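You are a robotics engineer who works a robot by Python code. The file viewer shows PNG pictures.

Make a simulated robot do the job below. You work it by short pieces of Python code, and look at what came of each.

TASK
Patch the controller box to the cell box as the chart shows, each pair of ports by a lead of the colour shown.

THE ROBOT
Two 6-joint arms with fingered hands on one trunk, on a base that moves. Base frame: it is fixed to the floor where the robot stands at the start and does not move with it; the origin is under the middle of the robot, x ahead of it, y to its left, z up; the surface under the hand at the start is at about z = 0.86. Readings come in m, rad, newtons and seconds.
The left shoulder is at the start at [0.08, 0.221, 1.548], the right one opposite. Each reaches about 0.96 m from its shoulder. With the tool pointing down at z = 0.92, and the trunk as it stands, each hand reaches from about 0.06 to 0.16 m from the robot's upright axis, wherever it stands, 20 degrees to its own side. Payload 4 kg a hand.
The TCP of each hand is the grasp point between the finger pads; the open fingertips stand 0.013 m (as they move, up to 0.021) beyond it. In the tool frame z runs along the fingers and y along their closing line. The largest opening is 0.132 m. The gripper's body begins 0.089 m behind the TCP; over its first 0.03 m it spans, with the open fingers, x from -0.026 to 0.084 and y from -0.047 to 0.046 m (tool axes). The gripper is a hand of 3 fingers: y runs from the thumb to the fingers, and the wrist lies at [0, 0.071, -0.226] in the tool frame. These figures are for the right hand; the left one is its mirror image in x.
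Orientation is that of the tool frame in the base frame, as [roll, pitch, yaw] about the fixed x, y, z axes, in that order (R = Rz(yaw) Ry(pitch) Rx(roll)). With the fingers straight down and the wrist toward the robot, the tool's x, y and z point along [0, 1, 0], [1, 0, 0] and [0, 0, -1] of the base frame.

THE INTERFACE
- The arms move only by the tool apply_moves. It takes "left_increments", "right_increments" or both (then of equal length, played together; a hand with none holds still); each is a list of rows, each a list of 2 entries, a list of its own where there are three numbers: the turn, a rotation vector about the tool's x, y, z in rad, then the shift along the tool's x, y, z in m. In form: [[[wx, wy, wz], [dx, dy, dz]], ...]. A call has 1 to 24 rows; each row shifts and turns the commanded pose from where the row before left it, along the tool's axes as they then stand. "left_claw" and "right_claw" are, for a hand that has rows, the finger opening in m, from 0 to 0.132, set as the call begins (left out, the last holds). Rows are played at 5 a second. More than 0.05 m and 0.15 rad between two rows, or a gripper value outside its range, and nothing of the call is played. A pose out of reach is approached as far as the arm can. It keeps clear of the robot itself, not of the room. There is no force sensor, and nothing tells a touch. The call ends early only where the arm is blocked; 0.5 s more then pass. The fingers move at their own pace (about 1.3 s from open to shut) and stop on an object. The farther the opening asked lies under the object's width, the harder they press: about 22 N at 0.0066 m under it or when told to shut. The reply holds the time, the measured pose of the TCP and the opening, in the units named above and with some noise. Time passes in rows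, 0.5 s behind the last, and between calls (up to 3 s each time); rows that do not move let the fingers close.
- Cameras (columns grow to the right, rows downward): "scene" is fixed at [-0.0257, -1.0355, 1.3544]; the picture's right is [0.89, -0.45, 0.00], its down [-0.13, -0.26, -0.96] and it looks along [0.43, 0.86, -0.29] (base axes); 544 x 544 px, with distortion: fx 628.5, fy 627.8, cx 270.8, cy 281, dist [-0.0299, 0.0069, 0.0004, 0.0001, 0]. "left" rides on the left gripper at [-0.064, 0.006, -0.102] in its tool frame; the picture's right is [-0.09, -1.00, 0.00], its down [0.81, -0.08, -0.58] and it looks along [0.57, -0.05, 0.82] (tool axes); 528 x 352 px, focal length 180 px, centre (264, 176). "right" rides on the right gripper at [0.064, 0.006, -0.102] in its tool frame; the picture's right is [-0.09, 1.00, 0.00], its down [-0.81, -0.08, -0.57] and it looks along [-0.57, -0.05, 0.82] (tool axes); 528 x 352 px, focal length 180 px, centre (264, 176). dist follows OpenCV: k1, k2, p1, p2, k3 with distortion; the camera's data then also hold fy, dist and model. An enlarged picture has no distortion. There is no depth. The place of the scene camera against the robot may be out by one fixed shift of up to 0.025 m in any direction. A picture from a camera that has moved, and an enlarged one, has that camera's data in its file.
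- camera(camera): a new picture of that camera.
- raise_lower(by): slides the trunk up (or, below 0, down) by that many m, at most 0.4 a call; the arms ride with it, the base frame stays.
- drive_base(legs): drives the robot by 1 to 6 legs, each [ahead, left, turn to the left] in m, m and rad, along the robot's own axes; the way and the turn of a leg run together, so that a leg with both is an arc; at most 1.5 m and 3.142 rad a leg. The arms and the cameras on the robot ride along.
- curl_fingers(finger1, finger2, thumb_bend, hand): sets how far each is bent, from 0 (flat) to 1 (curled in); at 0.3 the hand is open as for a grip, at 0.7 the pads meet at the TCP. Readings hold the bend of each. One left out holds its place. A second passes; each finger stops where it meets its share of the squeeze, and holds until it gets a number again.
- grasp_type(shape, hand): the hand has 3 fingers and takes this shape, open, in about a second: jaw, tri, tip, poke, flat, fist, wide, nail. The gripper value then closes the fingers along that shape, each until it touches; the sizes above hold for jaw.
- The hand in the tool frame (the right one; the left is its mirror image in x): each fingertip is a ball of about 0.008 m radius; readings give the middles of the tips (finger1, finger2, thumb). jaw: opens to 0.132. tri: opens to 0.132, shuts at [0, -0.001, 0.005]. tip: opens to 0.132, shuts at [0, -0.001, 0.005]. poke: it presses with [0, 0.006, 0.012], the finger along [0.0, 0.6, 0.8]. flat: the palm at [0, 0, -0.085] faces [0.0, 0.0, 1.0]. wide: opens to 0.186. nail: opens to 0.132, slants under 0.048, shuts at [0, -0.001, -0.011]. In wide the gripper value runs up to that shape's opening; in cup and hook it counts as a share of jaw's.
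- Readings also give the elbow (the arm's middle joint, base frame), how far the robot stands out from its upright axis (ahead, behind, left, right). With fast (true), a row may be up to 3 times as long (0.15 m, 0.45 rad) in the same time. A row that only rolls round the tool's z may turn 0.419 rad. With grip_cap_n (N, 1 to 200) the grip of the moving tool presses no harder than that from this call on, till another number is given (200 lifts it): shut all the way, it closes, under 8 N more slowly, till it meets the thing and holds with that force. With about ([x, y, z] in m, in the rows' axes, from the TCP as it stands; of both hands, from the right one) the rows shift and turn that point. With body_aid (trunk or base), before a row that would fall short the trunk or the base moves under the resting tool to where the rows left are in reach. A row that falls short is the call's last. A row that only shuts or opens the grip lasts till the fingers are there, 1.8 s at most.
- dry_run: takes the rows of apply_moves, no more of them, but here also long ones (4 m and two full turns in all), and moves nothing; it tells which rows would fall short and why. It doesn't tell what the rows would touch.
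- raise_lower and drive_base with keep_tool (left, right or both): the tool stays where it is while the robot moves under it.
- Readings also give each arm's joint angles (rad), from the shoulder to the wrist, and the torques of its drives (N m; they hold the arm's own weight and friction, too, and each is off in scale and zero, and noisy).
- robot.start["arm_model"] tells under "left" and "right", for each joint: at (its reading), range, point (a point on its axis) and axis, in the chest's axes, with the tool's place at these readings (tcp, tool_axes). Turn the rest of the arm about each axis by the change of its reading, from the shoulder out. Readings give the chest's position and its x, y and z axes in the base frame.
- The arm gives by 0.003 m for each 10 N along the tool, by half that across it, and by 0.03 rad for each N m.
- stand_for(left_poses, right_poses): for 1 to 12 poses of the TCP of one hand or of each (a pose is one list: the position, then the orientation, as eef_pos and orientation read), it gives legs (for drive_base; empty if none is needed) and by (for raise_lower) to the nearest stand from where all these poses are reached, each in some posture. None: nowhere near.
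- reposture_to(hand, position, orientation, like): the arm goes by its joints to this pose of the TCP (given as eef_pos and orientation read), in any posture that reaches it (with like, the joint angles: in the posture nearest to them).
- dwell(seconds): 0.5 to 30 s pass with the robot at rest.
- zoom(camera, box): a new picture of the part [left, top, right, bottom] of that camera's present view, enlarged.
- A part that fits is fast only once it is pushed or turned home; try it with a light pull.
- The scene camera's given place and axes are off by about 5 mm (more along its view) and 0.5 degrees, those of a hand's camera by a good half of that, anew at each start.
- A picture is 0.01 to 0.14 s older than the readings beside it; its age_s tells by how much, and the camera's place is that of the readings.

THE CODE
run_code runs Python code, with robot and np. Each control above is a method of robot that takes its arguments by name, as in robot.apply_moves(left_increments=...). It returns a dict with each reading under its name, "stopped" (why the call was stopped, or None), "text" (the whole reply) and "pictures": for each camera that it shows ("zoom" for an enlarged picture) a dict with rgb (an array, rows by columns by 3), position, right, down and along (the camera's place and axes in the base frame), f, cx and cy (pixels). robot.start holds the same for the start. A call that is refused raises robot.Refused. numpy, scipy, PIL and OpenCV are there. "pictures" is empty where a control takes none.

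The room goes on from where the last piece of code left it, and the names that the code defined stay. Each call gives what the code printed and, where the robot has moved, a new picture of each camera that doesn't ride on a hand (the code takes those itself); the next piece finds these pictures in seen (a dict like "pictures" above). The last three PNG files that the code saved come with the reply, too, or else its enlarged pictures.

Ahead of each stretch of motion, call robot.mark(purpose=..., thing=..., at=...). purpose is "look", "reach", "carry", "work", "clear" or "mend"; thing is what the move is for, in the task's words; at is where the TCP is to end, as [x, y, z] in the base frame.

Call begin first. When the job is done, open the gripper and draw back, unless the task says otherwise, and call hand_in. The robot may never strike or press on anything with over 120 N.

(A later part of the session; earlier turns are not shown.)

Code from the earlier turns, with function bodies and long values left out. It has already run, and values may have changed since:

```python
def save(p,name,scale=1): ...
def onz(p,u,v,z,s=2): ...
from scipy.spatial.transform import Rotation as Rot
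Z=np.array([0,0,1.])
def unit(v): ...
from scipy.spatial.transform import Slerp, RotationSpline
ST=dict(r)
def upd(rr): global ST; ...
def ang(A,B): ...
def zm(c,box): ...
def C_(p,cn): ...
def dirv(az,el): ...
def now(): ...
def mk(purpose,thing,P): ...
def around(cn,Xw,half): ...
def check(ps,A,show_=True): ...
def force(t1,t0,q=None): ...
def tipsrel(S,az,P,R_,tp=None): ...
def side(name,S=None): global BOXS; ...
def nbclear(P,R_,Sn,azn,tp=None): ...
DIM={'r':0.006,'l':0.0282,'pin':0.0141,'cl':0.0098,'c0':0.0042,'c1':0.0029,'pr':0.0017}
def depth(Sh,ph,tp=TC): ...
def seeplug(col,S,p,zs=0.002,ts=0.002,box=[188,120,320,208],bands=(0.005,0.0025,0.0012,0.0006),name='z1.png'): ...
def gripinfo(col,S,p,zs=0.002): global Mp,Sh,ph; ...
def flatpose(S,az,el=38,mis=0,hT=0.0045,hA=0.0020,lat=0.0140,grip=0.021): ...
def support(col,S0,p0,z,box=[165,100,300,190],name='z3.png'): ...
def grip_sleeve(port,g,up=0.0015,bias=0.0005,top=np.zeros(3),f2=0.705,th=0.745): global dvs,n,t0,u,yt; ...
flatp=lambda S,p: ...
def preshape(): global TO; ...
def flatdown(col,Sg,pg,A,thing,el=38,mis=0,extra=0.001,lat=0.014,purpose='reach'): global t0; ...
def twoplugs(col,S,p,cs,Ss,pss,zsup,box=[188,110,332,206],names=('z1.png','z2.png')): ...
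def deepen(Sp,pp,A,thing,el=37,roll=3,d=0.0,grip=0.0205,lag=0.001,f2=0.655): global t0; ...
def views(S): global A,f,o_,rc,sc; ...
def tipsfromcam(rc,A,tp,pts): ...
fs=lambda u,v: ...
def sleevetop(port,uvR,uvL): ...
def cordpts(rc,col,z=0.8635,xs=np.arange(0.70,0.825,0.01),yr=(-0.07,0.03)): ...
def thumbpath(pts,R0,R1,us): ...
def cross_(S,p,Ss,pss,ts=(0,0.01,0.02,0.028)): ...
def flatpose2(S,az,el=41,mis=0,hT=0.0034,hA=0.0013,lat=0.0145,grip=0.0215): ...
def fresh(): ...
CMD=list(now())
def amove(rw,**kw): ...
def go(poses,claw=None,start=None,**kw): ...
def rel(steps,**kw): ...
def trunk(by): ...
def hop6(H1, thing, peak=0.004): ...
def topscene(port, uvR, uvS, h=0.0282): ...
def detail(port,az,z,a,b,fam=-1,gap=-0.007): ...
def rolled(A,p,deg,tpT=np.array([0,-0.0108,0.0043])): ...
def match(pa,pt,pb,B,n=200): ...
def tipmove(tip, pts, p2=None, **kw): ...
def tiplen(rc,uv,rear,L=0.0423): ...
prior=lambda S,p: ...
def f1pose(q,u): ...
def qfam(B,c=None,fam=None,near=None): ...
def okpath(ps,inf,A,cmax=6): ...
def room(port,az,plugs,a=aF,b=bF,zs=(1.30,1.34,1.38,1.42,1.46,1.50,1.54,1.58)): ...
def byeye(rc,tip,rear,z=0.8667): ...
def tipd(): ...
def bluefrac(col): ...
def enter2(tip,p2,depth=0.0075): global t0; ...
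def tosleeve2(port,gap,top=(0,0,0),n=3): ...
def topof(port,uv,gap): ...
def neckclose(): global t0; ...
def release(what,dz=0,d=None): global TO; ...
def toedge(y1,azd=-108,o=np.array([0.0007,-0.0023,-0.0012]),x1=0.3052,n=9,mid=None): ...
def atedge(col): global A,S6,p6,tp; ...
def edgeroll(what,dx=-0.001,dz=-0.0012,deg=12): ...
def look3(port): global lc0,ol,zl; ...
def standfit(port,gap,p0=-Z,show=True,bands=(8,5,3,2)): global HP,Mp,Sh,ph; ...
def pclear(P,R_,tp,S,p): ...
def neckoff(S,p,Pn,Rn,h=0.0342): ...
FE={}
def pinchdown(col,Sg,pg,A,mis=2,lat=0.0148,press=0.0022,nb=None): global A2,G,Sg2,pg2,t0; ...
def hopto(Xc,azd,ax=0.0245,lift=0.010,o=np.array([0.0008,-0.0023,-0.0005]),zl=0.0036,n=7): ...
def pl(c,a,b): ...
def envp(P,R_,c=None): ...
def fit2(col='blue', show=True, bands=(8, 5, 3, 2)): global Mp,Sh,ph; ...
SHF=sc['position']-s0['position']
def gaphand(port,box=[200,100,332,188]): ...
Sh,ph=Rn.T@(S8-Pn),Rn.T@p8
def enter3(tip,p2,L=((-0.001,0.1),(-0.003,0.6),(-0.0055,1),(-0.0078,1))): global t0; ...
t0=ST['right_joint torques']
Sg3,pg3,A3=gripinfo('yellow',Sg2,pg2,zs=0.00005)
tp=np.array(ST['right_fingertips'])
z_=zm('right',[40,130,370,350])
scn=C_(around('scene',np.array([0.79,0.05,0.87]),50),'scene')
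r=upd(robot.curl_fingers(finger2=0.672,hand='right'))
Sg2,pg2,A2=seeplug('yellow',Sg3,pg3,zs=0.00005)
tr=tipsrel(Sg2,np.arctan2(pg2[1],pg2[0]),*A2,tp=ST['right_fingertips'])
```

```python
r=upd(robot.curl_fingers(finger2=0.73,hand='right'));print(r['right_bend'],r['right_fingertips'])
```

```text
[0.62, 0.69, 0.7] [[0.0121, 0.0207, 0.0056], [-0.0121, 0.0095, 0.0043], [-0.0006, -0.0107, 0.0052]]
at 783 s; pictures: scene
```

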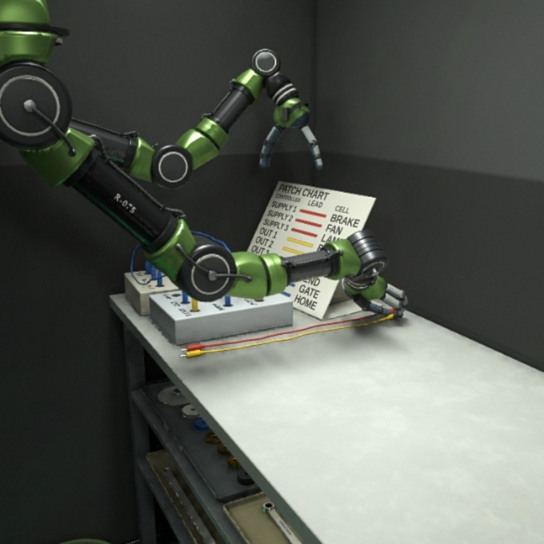

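```python
Sg3,pg3,A3=gripinfo('yellow',Sg2,pg2,zs=0.00005);tp=np.array(ST['right_fingertips']);print(tipsrel(Sg3,np.arctan2(pg3[1],pg3[0]),*A3,tp=tp).tolist(),force(ST['right_joint torques'],t0),(A3[0]-CMD[0])*1e3)
Sr,pr=support('red',FE['r0'][0],dirv(0.02,0),Sg3[2],box=[160,95,280,175],name='z2.png');FE['r0']=(Sr,np.arctan2(pr[1],pr[0]))
cr=np.array([onz(scn,*q,z)+SHF*[1,1,0] for q,z in zip([(570,530),(480,553),(380,578),(280,594),(180,614),(90,629),(0,638)],(0.8645,0.8632,0.862,0.8612,0.861,0.861,0.861))]);print(np.round(cr,4).tolist())
cy=np.array([onz(scn,*q,z)+SHF*[1,1,0] for q,z in zip([(665,573),(520,610),(400,632),(250,649),(100,678),(0,691)],(0.8649,0.8632,0.862,0.861,0.861,0.861))]);print(np.round(cy,4).tolist(),Sg3-pg3*0.038)
```

```text
S [0.8498 0.0364 0.8669] az 4.1 tilt 0.3 misfit [0.102] shift [] bleed [0.4]
tips [[0.0121, 0.0207, 0.0056], [-0.0121, 0.0095, 0.0043], [-0.0006, -0.0107, 0.0052]] d,grip,angle [ 2.4 20.6 41. ] axial A-T 0.3 tip distance 23.3
[[2.5, -9.7, 21.3], [20.7, -11.0, 1.9], [20.4, 12.2, 2.7]] [ 0.3961 -0.2593 -7.3798] [-1.4093 -1.4736  5.9051]
S [0.8619 0.0693 0.8669] az 0.4 tilt -0.0 misfit [0.119] shift [] bleed [0.6]
[[0.81, 0.0675, 0.8645], [0.7868, 0.0672, 0.8632], [0.7613, 0.0666, 0.862], [0.7387, 0.0698, 0.8612], [0.714, 0.0695, 0.861], [0.6928, 0.0703, 0.861], [0.6737, 0.0742, 0.861]]
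[[0.8107, 0.0355, 0.8649], [0.7737, 0.0346, 0.8632], [0.7464, 0.0377, 0.862], [0.7153, 0.0455, 0.861], [0.6794, 0.0452, 0.861], [0.6578, 0.0481, 0.861]] [0.8119 0.0337 0.8666]
at 783 s; pictures: z1.png, z2.png
```

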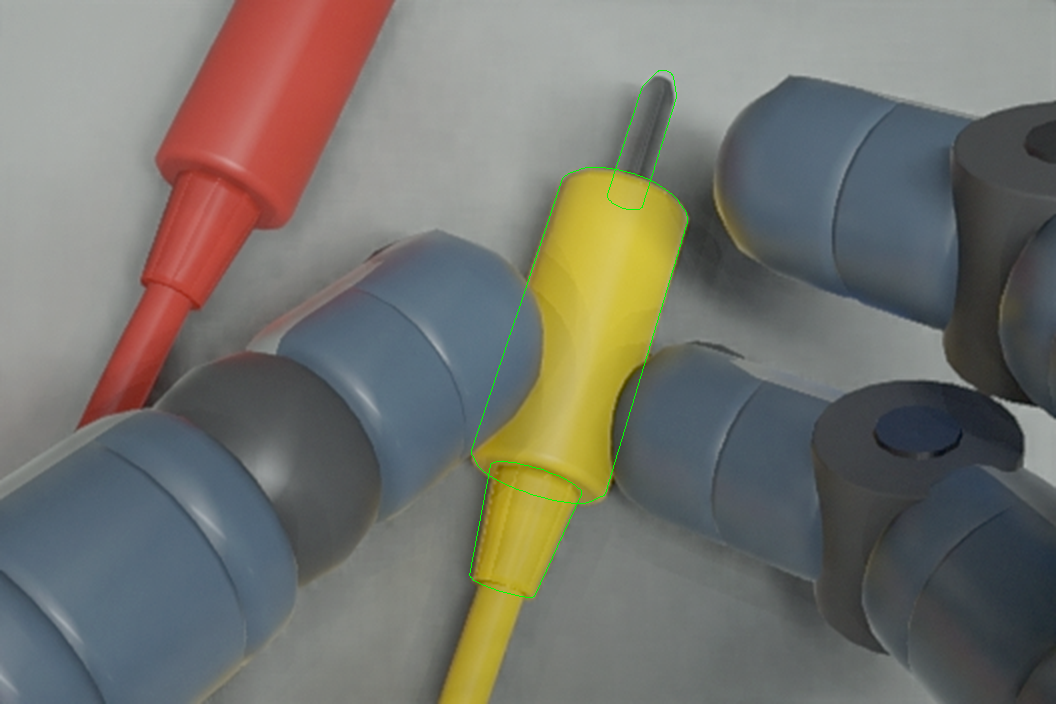

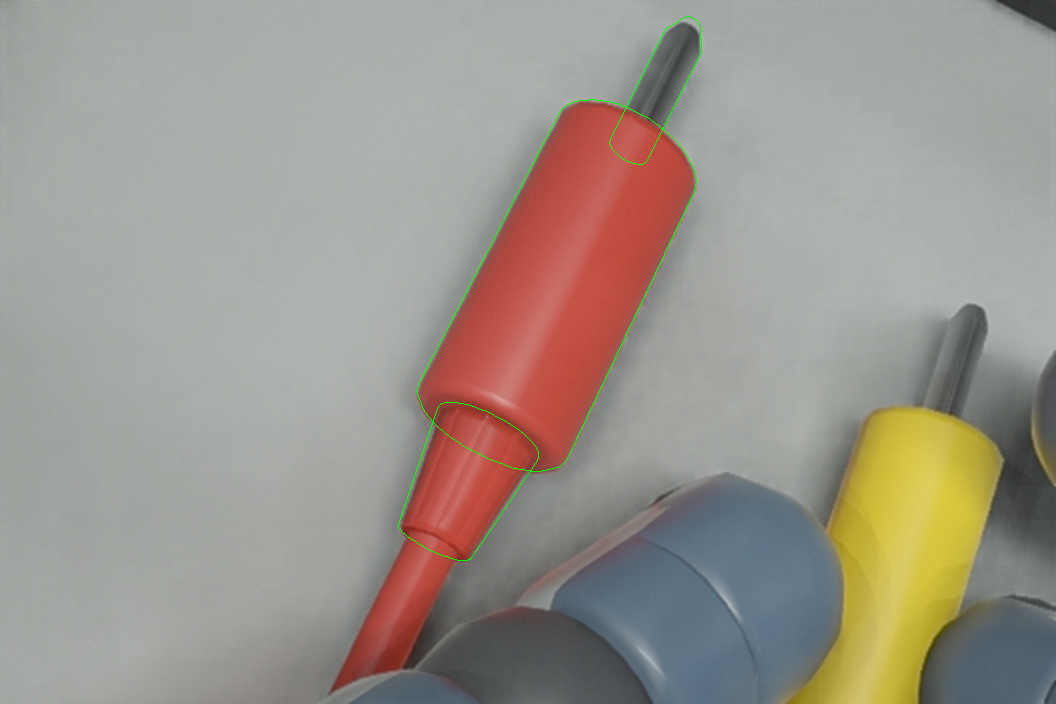

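```python
o_=np.array([0,-0.0028,0.0008]);ps=hopto((0.777,0.0668),32,ax=0.023,lift=0.012,o=o_)
print([nbclear(P_+o_,R_,*FE['r0'],tp=tp) for P_,R_ in ps]);print([envp(P_+o_,R_) for P_,R_ in ps]);print(np.round([P_+o_+R_@(Sh+ph*DIM['pin']) for P_,R_ in ps],4).tolist());ok=check(ps,tuple(CMD))
```

```text
turn 27.99285821372972 0.12214188571838039 ([0.03, 0.7, 0.0, 0.9, 0.79, -1.64, 0.24], 0.37, {'table': 3, 'chart': 14, 'stand': 37})
[[33.3, 4.8], [34.7, 10.1], [30.9, 9.0], [19.2, 3.9], [9.2, 4.2], [4.2, 3.2], [1.7, 0.5]]
[(0.72, 0.94, 'chart 26 (6) back 48'), (0.64, 0.99, 'chart 28 (8) back 57'), (0.54, 1.01, 'chart 25 (8) back 72'), (0.45, 1.02, 'chart 20 (8) back 88'), (0.38, 0.97, 'chart 18 (8) back 96'), (0.36, 0.92, 'chart 17 (8) back 98'), (0.36, 0.91, 'chart 16 (8) back 98')]
[[0.8641, 0.0361, 0.8709], [0.8546, 0.0401, 0.8778], [0.8384, 0.0504, 0.8786], [0.8216, 0.0667, 0.8786], [0.8116, 0.0813, 0.8778], [0.8085, 0.0865, 0.8744], [0.8085, 0.0865, 0.8702]]
right 7 rows; far: [] min margin 0.36 max step 0.10 end q [ 0.03  0.7   0.    0.9   0.79 -1.64  0.24]
right clear {'table': (0.003, 6, 2), 'back': (0.049, 0, 0), 'left': (0.421, 6, 2), 'cell': (0.08, 6, 6), 'ctrl': (0.244, 6, 5), 'chart': (0.014, 6, 8)}
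every row is in reach
at 783 s; pictures: scene
```

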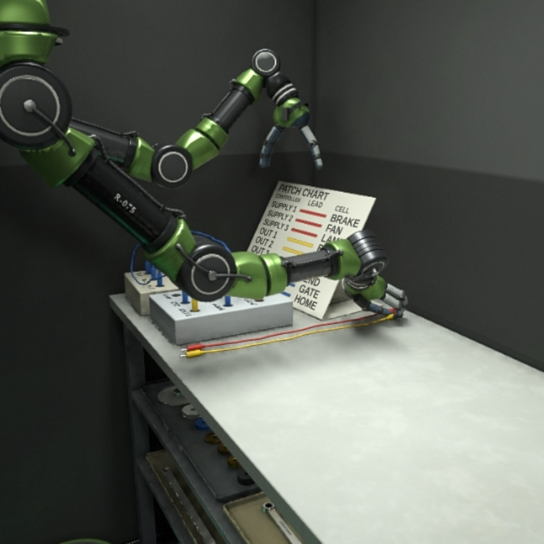

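```python
if ok:
    mk('reach','third yellow lead, far plug (onto the red cord for a deeper grip)',ps[-1][0]);go(ps);print(ST['right_fingertips'],tipd())
```

```text
t 784.8 err [-3.2 -4.6  1.8] to CMD [-3.2 -4.6  1.8] [ 0.    -0.005  0.001] cz 1.3362
[[0.0121, 0.0207, 0.0056], [-0.0123, 0.0089, 0.0045], [-0.0005, -0.01, 0.0046]] 22.281382362860704
at 785 s; pictures: scene
```

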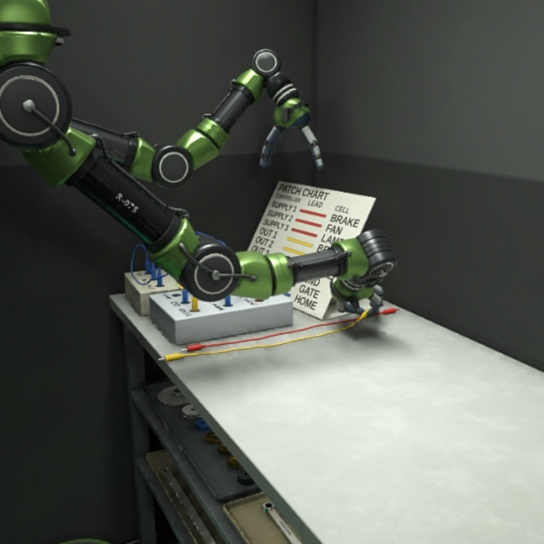

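```python
Pn,Rn=now();S6,p6,A=seeplug('yellow',Pn+Rn@Sh,Rn@ph,zs=0.001,ts=0.03,box=[180,110,340,217]);tp=np.array(ST['right_fingertips']);print(np.round(A[0]+tp@A[1].T,4).tolist(),S6-p6*0.023,(A[0]-CMD[0])*1e3,np.round(depth(A[1].T@(S6-A[0]),A[1].T@p6,tp),1));zA=side('z2.png',S6+[-0.02,-0.01,0.004])
z_=zm('right',[130,100,360,253]);rc=C_(z_,'right');save(z_,'z3.png',2)
```

```text
S [0.7948 0.08   0.8709] az 33.1 tilt 5.8 misfit [0.138] shift [] bleed [0.6]
[[0.7978, 0.0697, 0.8923], [0.7825, 0.0591, 0.8725], [0.771, 0.0781, 0.8745]] [0.7756 0.0675 0.8685] [-1.9179 -2.5923  1.4673] [ 4.7 20.9 46.7]
at 785 s; pictures: z1.png, z2.png, z3.png
```

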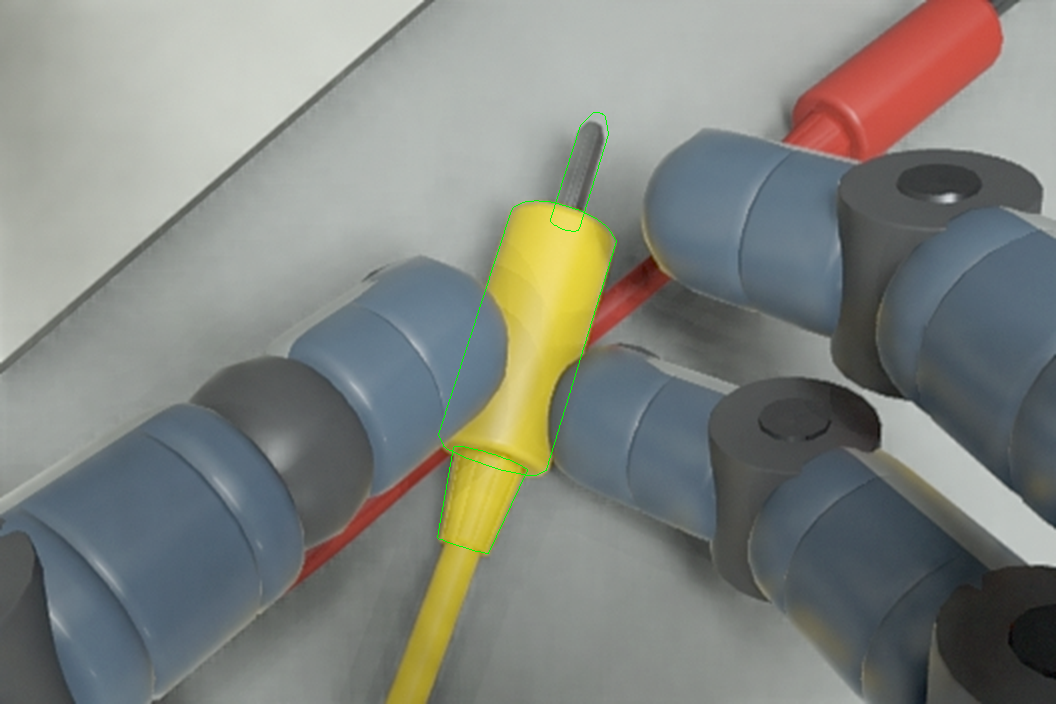

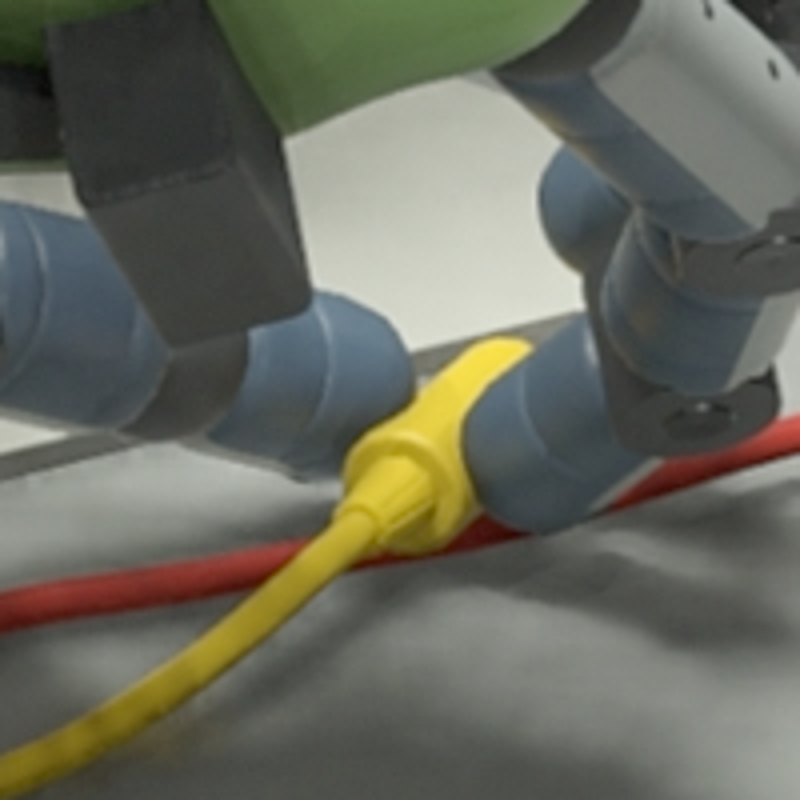

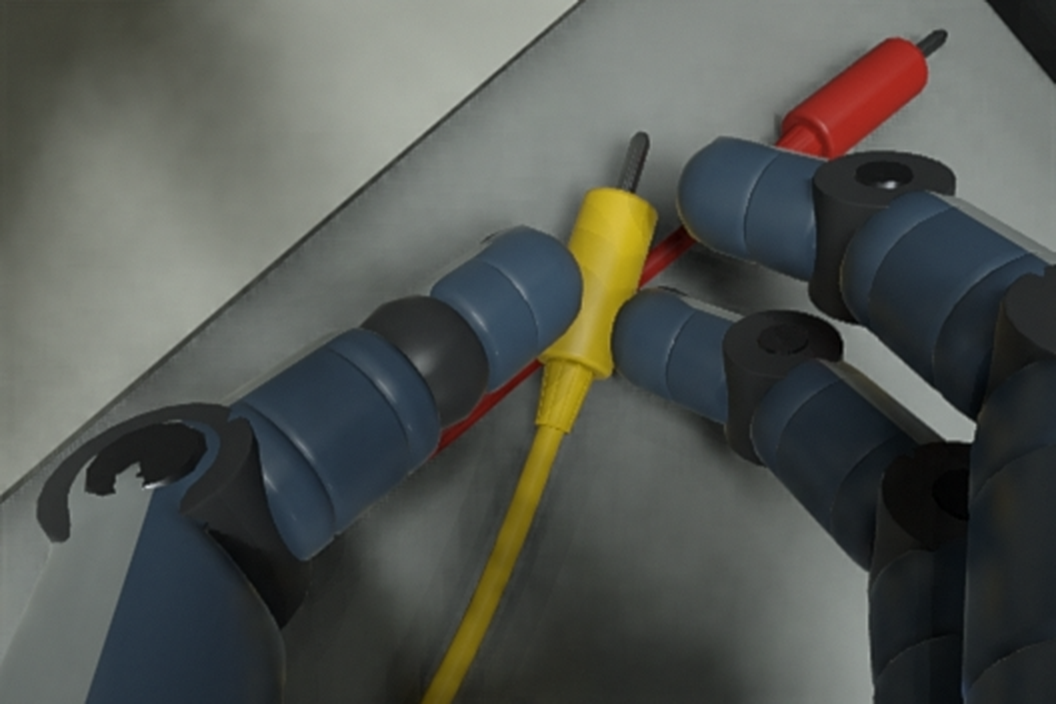

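```python
S2,p2,A,r0=fit2('yellow',bands=(5,3,2))
cy2=np.array([onz(rc,*q,z) for q,z in[((442,443),0.8628),((480,410),0.863),((533,366),0.8632),((645,273),0.864),((688,237),0.8648)]]);print(np.round(cy2,4).tolist())
a_,b_=cy2[2],cy2[3];pf=unit(p2*[1,1,0]);sol=np.linalg.solve(np.array([-pf[:2],-(b_-a_)[:2]]).T,(a_-S2)[:2]);print('crossing at axial %.1f'%(sol[0]*1e3),'angle',np.degrees(np.arccos(pf@unit(b_-a_))))
tpw=A[0]+tp@A[1].T;nn=unit(np.cross(Z,b_-a_));print('tips from the cord',(tpw-a_)@nn*1e3,tipsrel(S2,np.arctan2(p2[1],p2[0]),*A,tp=tp).tolist())
scn=C_(around('scene',np.array([0.35,0.02,0.87]),55),'scene');save(scn,'z3.png',2)
```

```text
[0.7951 0.0801 0.8694] az 32.8 tilt 1.7 fit 0.40 [ 0.8 -3.5] [ 4.7 21.5 42.7] [ 3.   5.4 23.5]
[[0.7493, 0.0683, 0.8628], [0.757, 0.0686, 0.863], [0.768, 0.0688, 0.8632], [0.7931, 0.0693, 0.864], [0.8034, 0.0695, 0.8648]]
crossing at axial 20.6 angle 31.765883292850464
tips from the cord [ 0.3578 -9.9282  9.2808] [[3.4, -10.2, 22.8], [21.9, -10.8, 3.1], [21.3, 11.3, 5.1]]
at 785 s; pictures: z1.png, z2.png, z3.png
```

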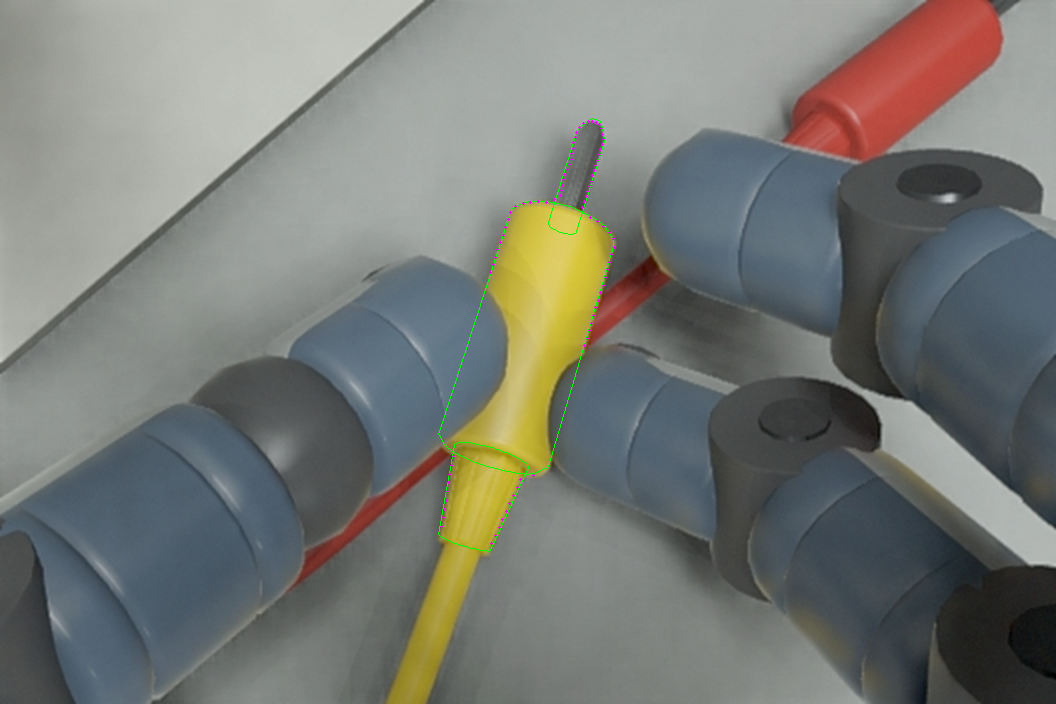

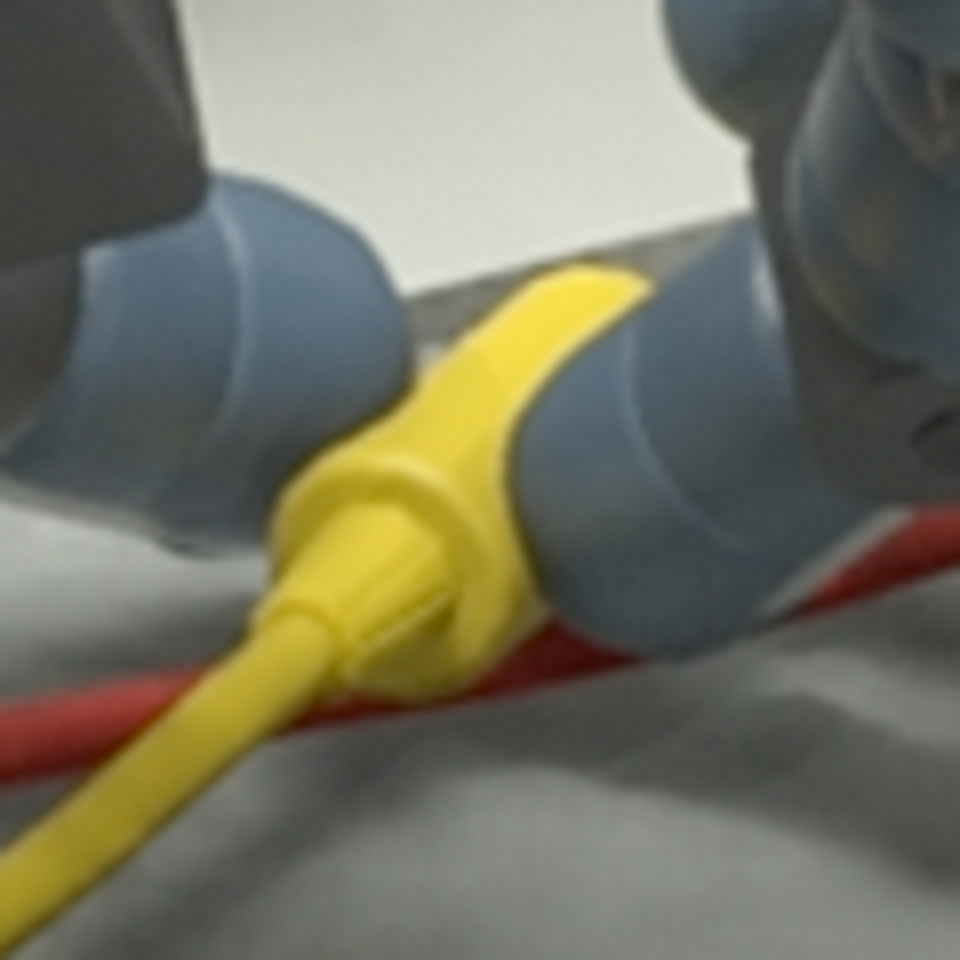

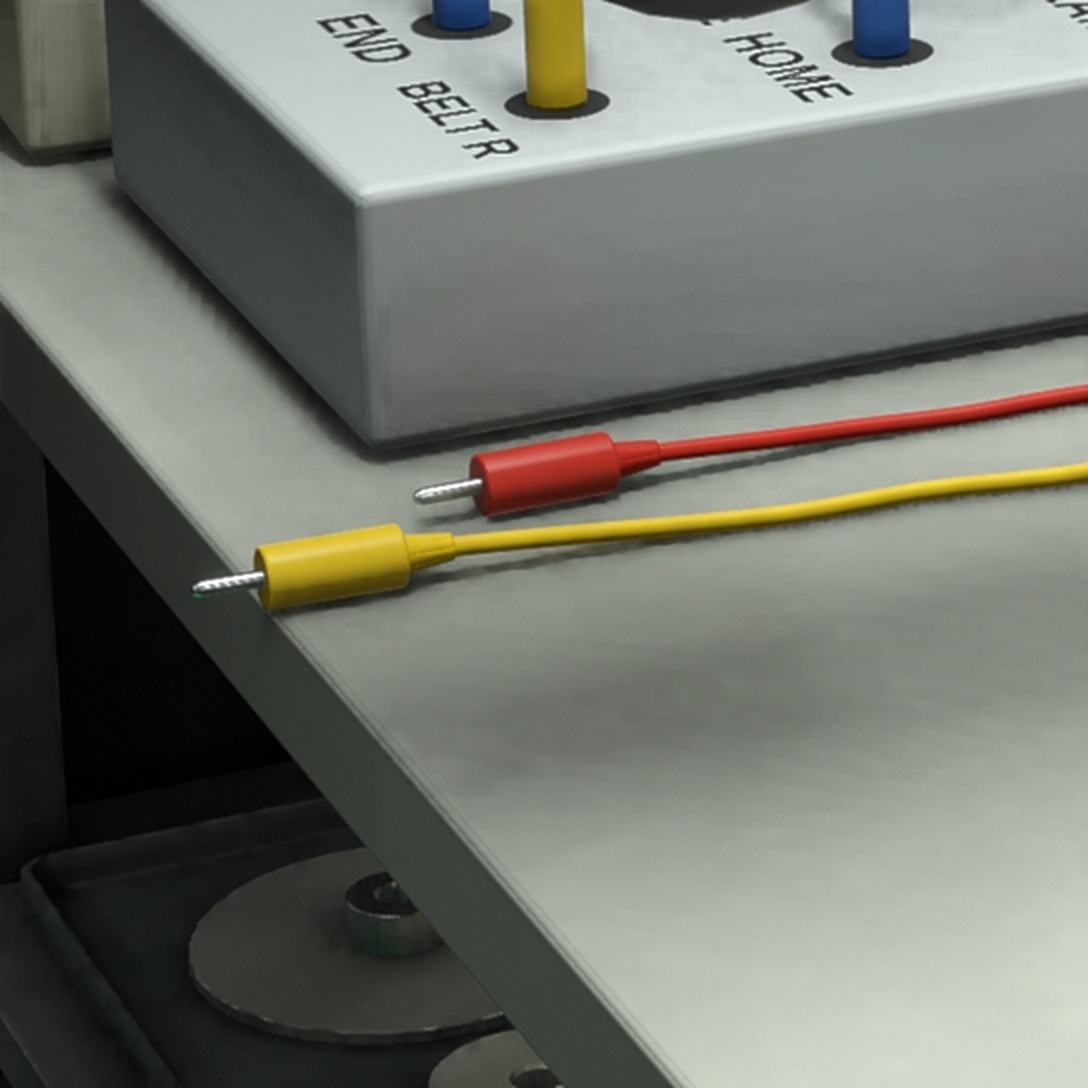

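```python
t0=ST['right_joint torques'];r=upd(robot.curl_fingers(finger2=0.645,hand='right'));print(r['right_fingertips'],tipd())
```

```text
[[0.0121, 0.0207, 0.0056], [-0.0117, 0.018, 0.0042], [-0.0005, -0.0117, 0.0045]] 31.74303073116995
at 786 s; pictures: scene
```

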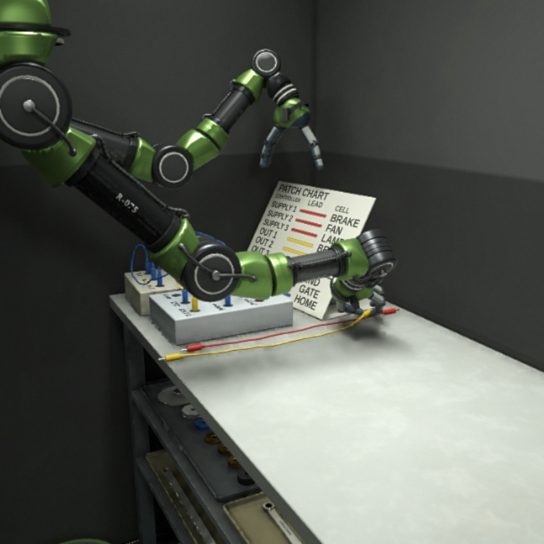

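```python
S4,p4,A=seeplug('yellow',np.r_[S2[:2],0.8675],unit(p2*[1,1,0]-Z*0.08),zs=0.001,ts=0.06,box=[180,110,340,217]);z_=zm('right',[130,100,360,253]);rc=C_(z_,'right');save(z_,'z3.png',2);zA=side('z2.png',S2+[-0.02,-0.01,0.0]);tp=np.array(ST['right_fingertips']);print(np.round(A[0]+tp@A[1].T,4).tolist(),tipsrel(S4,np.arctan2(p4[1],p4[0]),*A,tp=tp).tolist(),(A[0]-CMD[0])*1e3)
```

```text
S [0.7979 0.0762 0.8727] az 27.0 tilt 10.6 misfit [0.153] shift [] bleed [0.8]
[[0.7979, 0.0696, 0.8918], [0.7894, 0.0541, 0.8756], [0.7697, 0.0789, 0.8736]] [[3.1, -5.9, 19.1], [17.7, -15.9, 2.9], [23.9, 15.2, 0.9]] [-1.8439 -2.7444  1.0172]
at 786 s; pictures: z1.png, z3.png, z2.png
```

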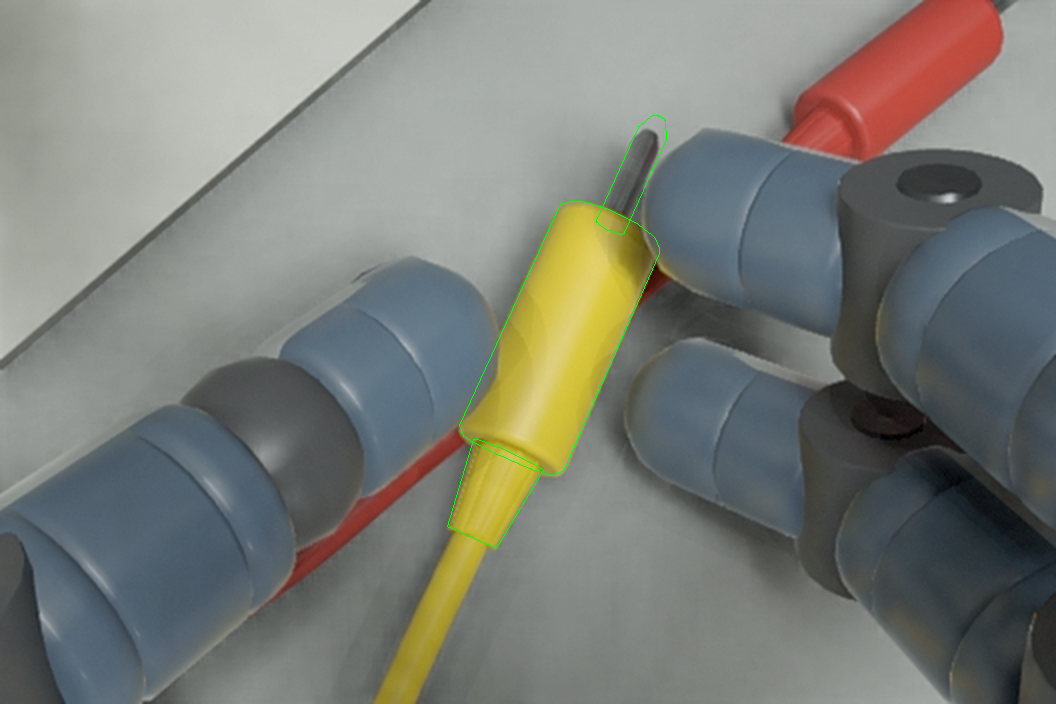

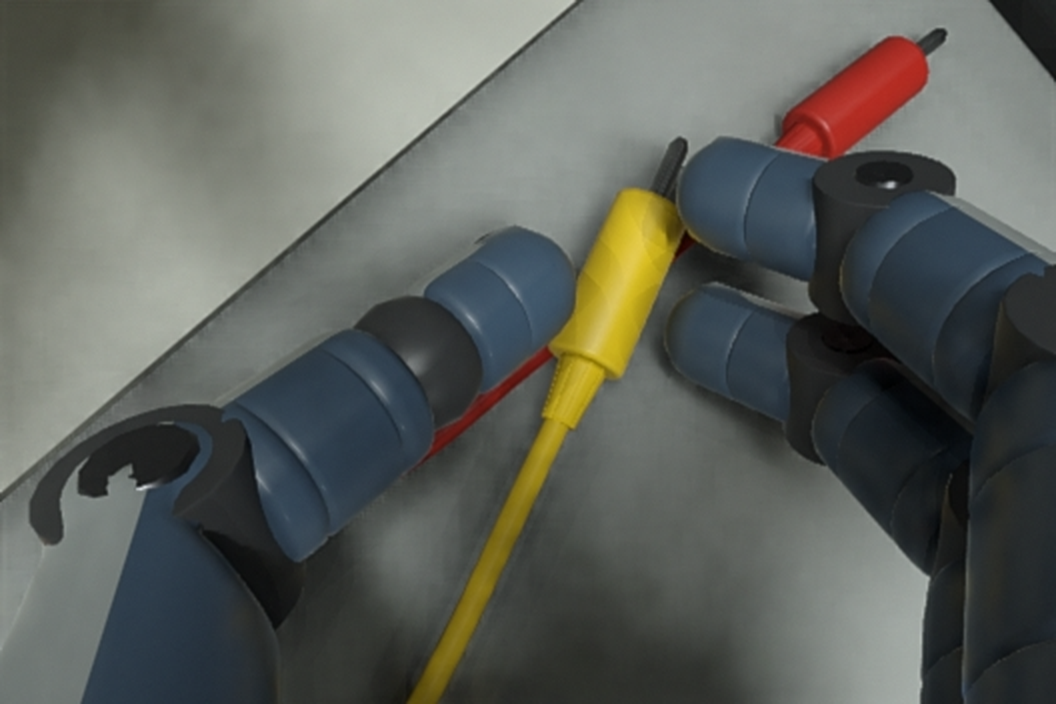

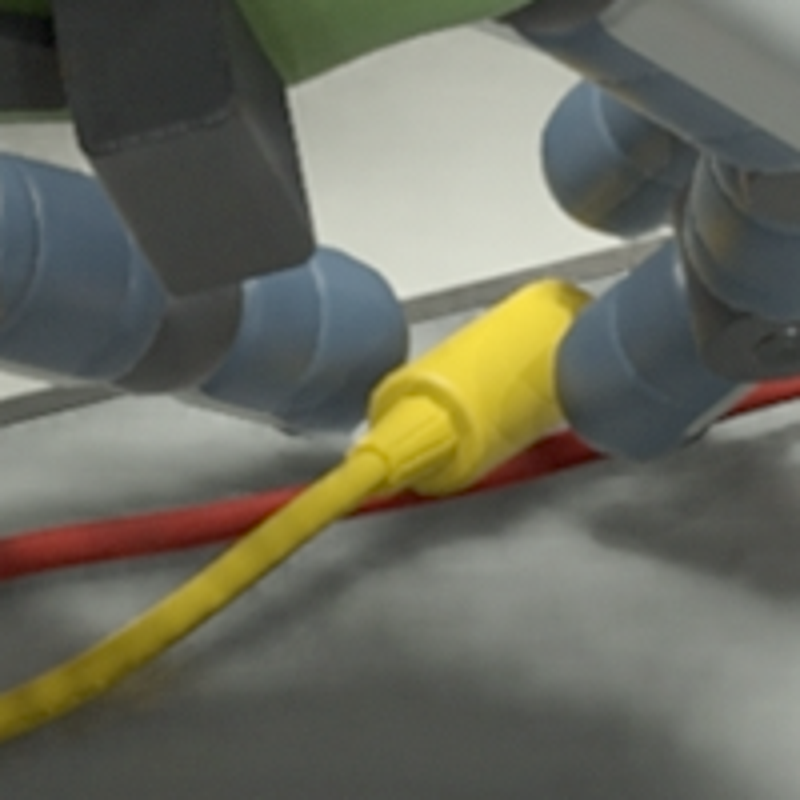

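```python
p4b=unit(p4*[1,1,0]+Z*0.06);S4b=np.r_[S4[:2],0.871];Sh,ph=A[1].T@(S4b-A[0]),A[1].T@p4b
S4,p4,A,r0=fit2('yellow',bands=(8,5,3,2));az4=np.arctan2(p4[1],p4[0]);print(S4-p4*0.021,tipsrel(S4,az4,*A,tp=tp).tolist())
cy2=np.array([onz(rc,*q,z) for q,z in[((433,450),0.8627),((480,405),0.8627),((545,353),0.8627),((685,245),0.864)]]);print(np.round(cy2,4).tolist())
```

```text
[0.7979 0.0761 0.8714] az 26.2 tilt 3.4 fit 0.29 [ 1.9 -1.1] [ 4.3 20.5 45.3] [ 2.7 10.5 21.9]
[0.7791 0.0669 0.8702] [[2.9, -5.9, 20.4], [17.4, -16.0, 4.1], [24.1, 14.9, 2.2]]
[[0.7476, 0.0681, 0.8627], [0.7575, 0.069, 0.8627], [0.7709, 0.0691, 0.8627], [0.8021, 0.0686, 0.864]]
at 786 s; pictures: z1.png, z2.png
```

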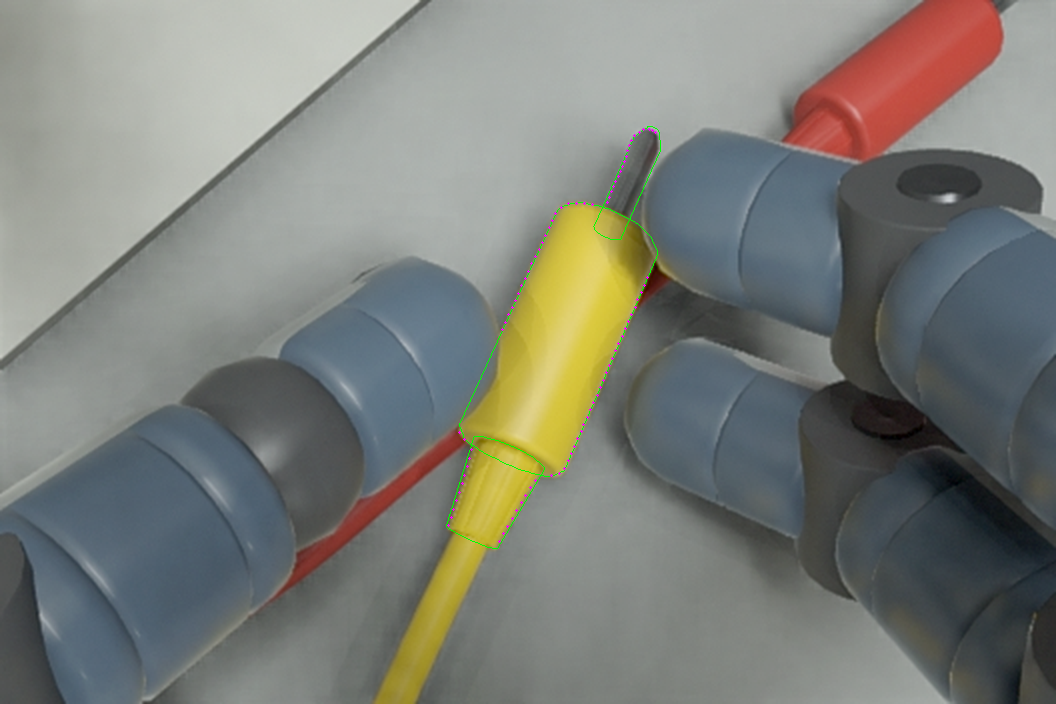

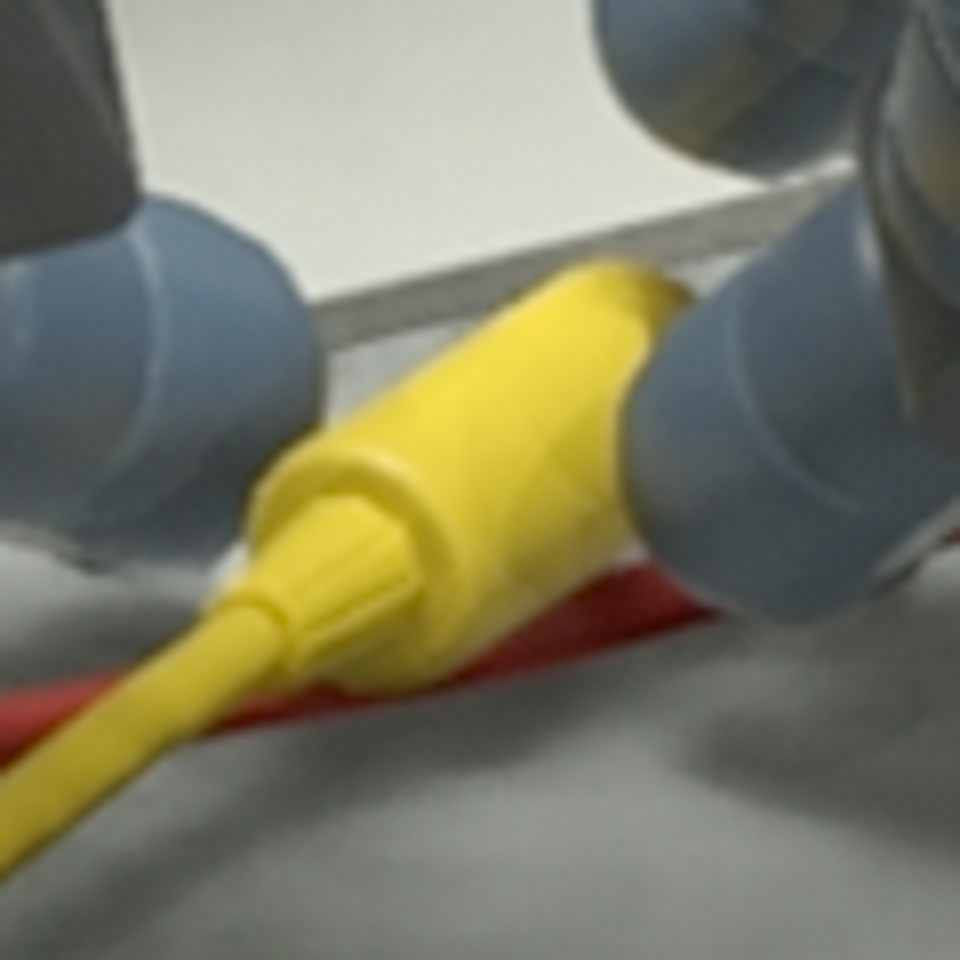

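```python
G=flatpose(np.r_[S4[:2],0.8667],az4+np.radians(1.5),41,1,hT=0.0036,hA=0.0022,lat=0.0148,grip=0.0212);left_=np.cross(Z,dirv(az4,0));print((G[0]-A[0])*1e3,np.degrees(ang(G[1],A[1])),tipsrel(S4,az4,*G,tp=tp).tolist(),envp(*G))
Rh=Slerp([0,1],Rot.from_matrix([A[1],G[1]]))(0.6).as_matrix()
t0=ST['right_joint torques'];go([(G[0]*0.6+A[0]*0.4+Z*0.0005,Rh),(G[0]+Z*0.0005,G[1]),(G[0]-Z*0.0008,G[1])],start=A);print(force(ST['right_joint torques'],t0))
```

```text
[ 0.6235  0.4619 -4.0855] 3.3357258566944594 [[2.9, -6.9, 16.3], [17.8, -16.1, -0.0], [22.7, 15.2, -1.9]] (0.4, 0.97, 'chart 14 (8) back 100')
t 786.9 err [-0.7  0.2  1.6] to CMD [-2.5 -2.6  2.6] [ 0.002 -0.004  0.   ] cz 1.3362
[ 0.638   0.113  -0.5927]
at 787 s; pictures: scene
```

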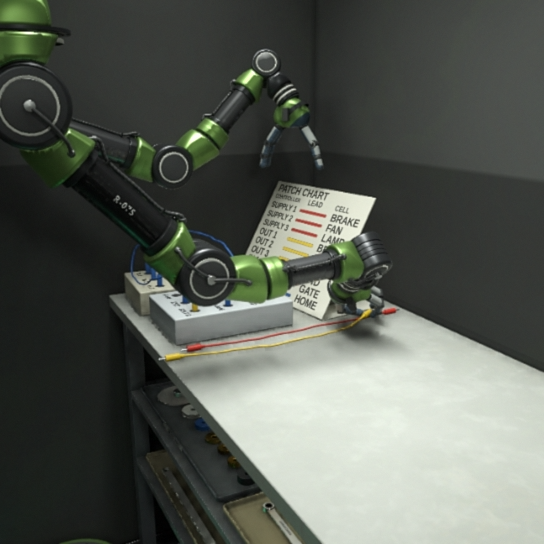

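```python
Pn,Rn=now();Sh,ph=Rn.T@(S4-Pn),Rn.T@p4;S5,p5,A,r0=fit2('yellow',bands=(8,5,3,2));tp=np.array(ST['right_fingertips']);az5=np.arctan2(p5[1],p5[0]);print(S5-p5*0.021,np.round(A[0]+tp@A[1].T,4).tolist(),tipsrel(S5,az5,*A,tp=tp).tolist(),(A[0]-CMD[0])*1e3)
```

```text
[0.7986 0.0769 0.8702] az 26.6 tilt 3.4 fit 0.34 [ 1.9 -3.7] [ 0.8 19.5 44.4] [ 5.  11.  18.7]
[0.7799 0.0675 0.869 ] [[0.7992, 0.0702, 0.8866], [0.7898, 0.0553, 0.8702], [0.772, 0.0819, 0.8695]] [[2.5, -6.2, 16.4], [17.5, -15.3, 0.0], [21.5, 16.4, -0.7]] [-1.0223 -1.2286  0.7187]
at 787 s; pictures: z1.png, z2.png
```

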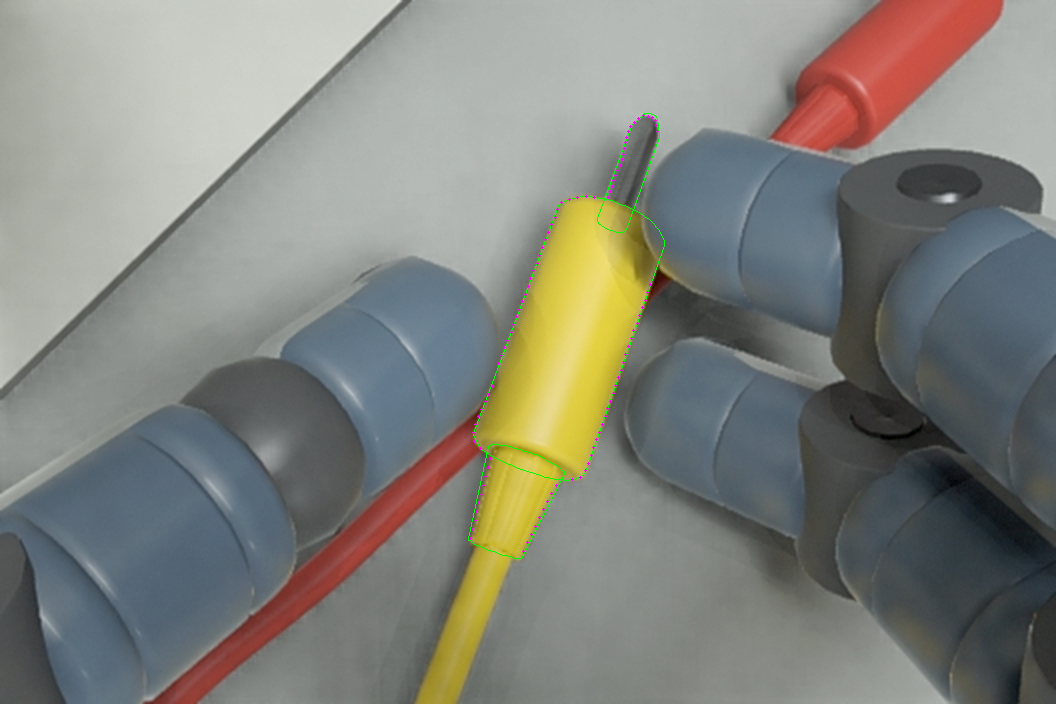

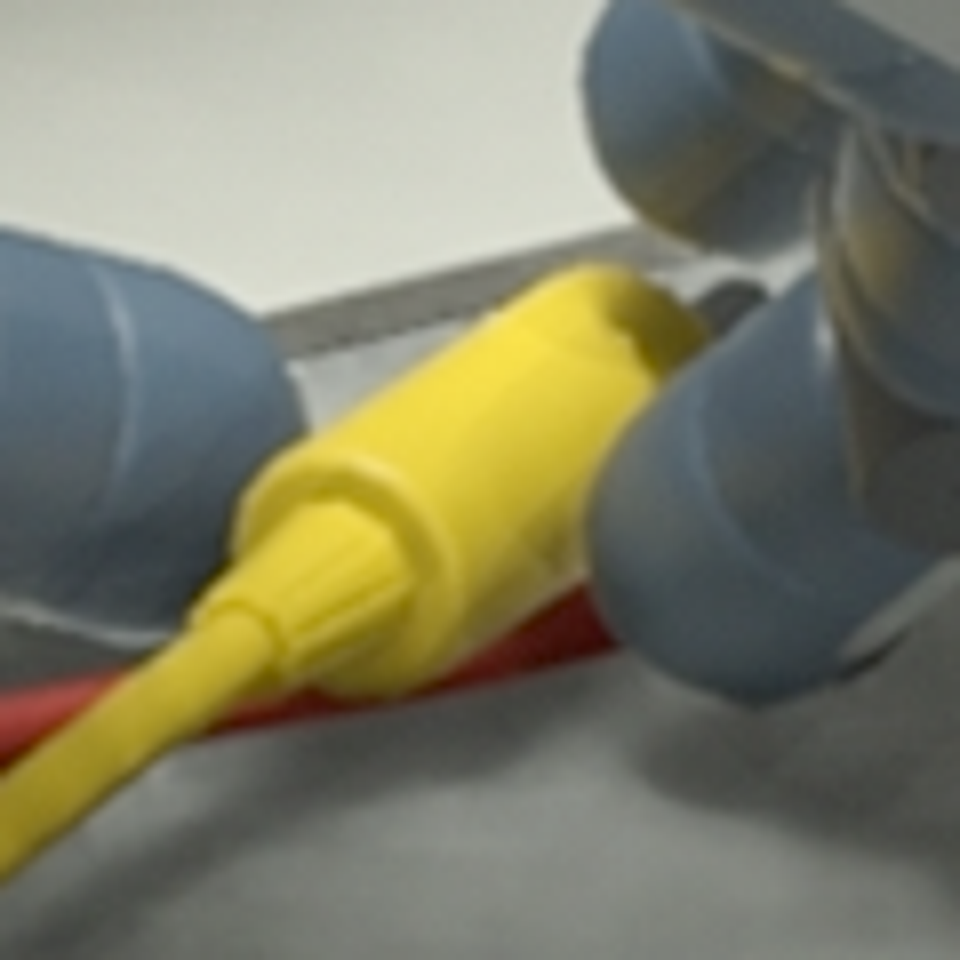

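```python
d=-left_*0.0021-dirv(az5,0)*0.0006-Z*0.0009;rel([d*0.6,d*0.4]);print(force(ST['right_joint torques'],t0))
Pn,Rn=now();Sh,ph=Rn.T@(S5-Pn),Rn.T@p5;S5,p5,A,r0=fit2('yellow',bands=(5,3,2));tp=np.array(ST['right_fingertips']);tr=tipsrel(S5,np.arctan2(p5[1],p5[0]),*A,tp=tp);print(tr.tolist())
if tr[2,2]<0.3 and tr[2,1]<16: r=upd(robot.curl_fingers(finger2=0.73,hand='right'));print(r['right_fingertips'],tipd())
```

```text
t 788.1 None moved [ 1.368  -3.4917 -0.6548] asked [ 0.3903 -2.1528 -0.9   ] to CMD [-0.  -2.6  1. ] [[0.0121, 0.0207, 0.0056], [-0.0117, 0.018, 0.0042], [-0.0002, -0.01, 0.0029]] [0.62, 0.64, 0.68]
[ 0.0664 -0.7175 -2.9859]
[0.8012 0.0753 0.8646] az 20.9 tilt 1.5 fit 0.49 [-10.5 -13.7] [ 5.5 21.6 43.2] [ 3.2  9.1 23.5]
[[3.8, -7.8, 21.4], [17.7, -18.3, 5.0], [25.7, 10.9, 4.9]]
at 788 s; pictures: scene, z1.png, z2.png
```

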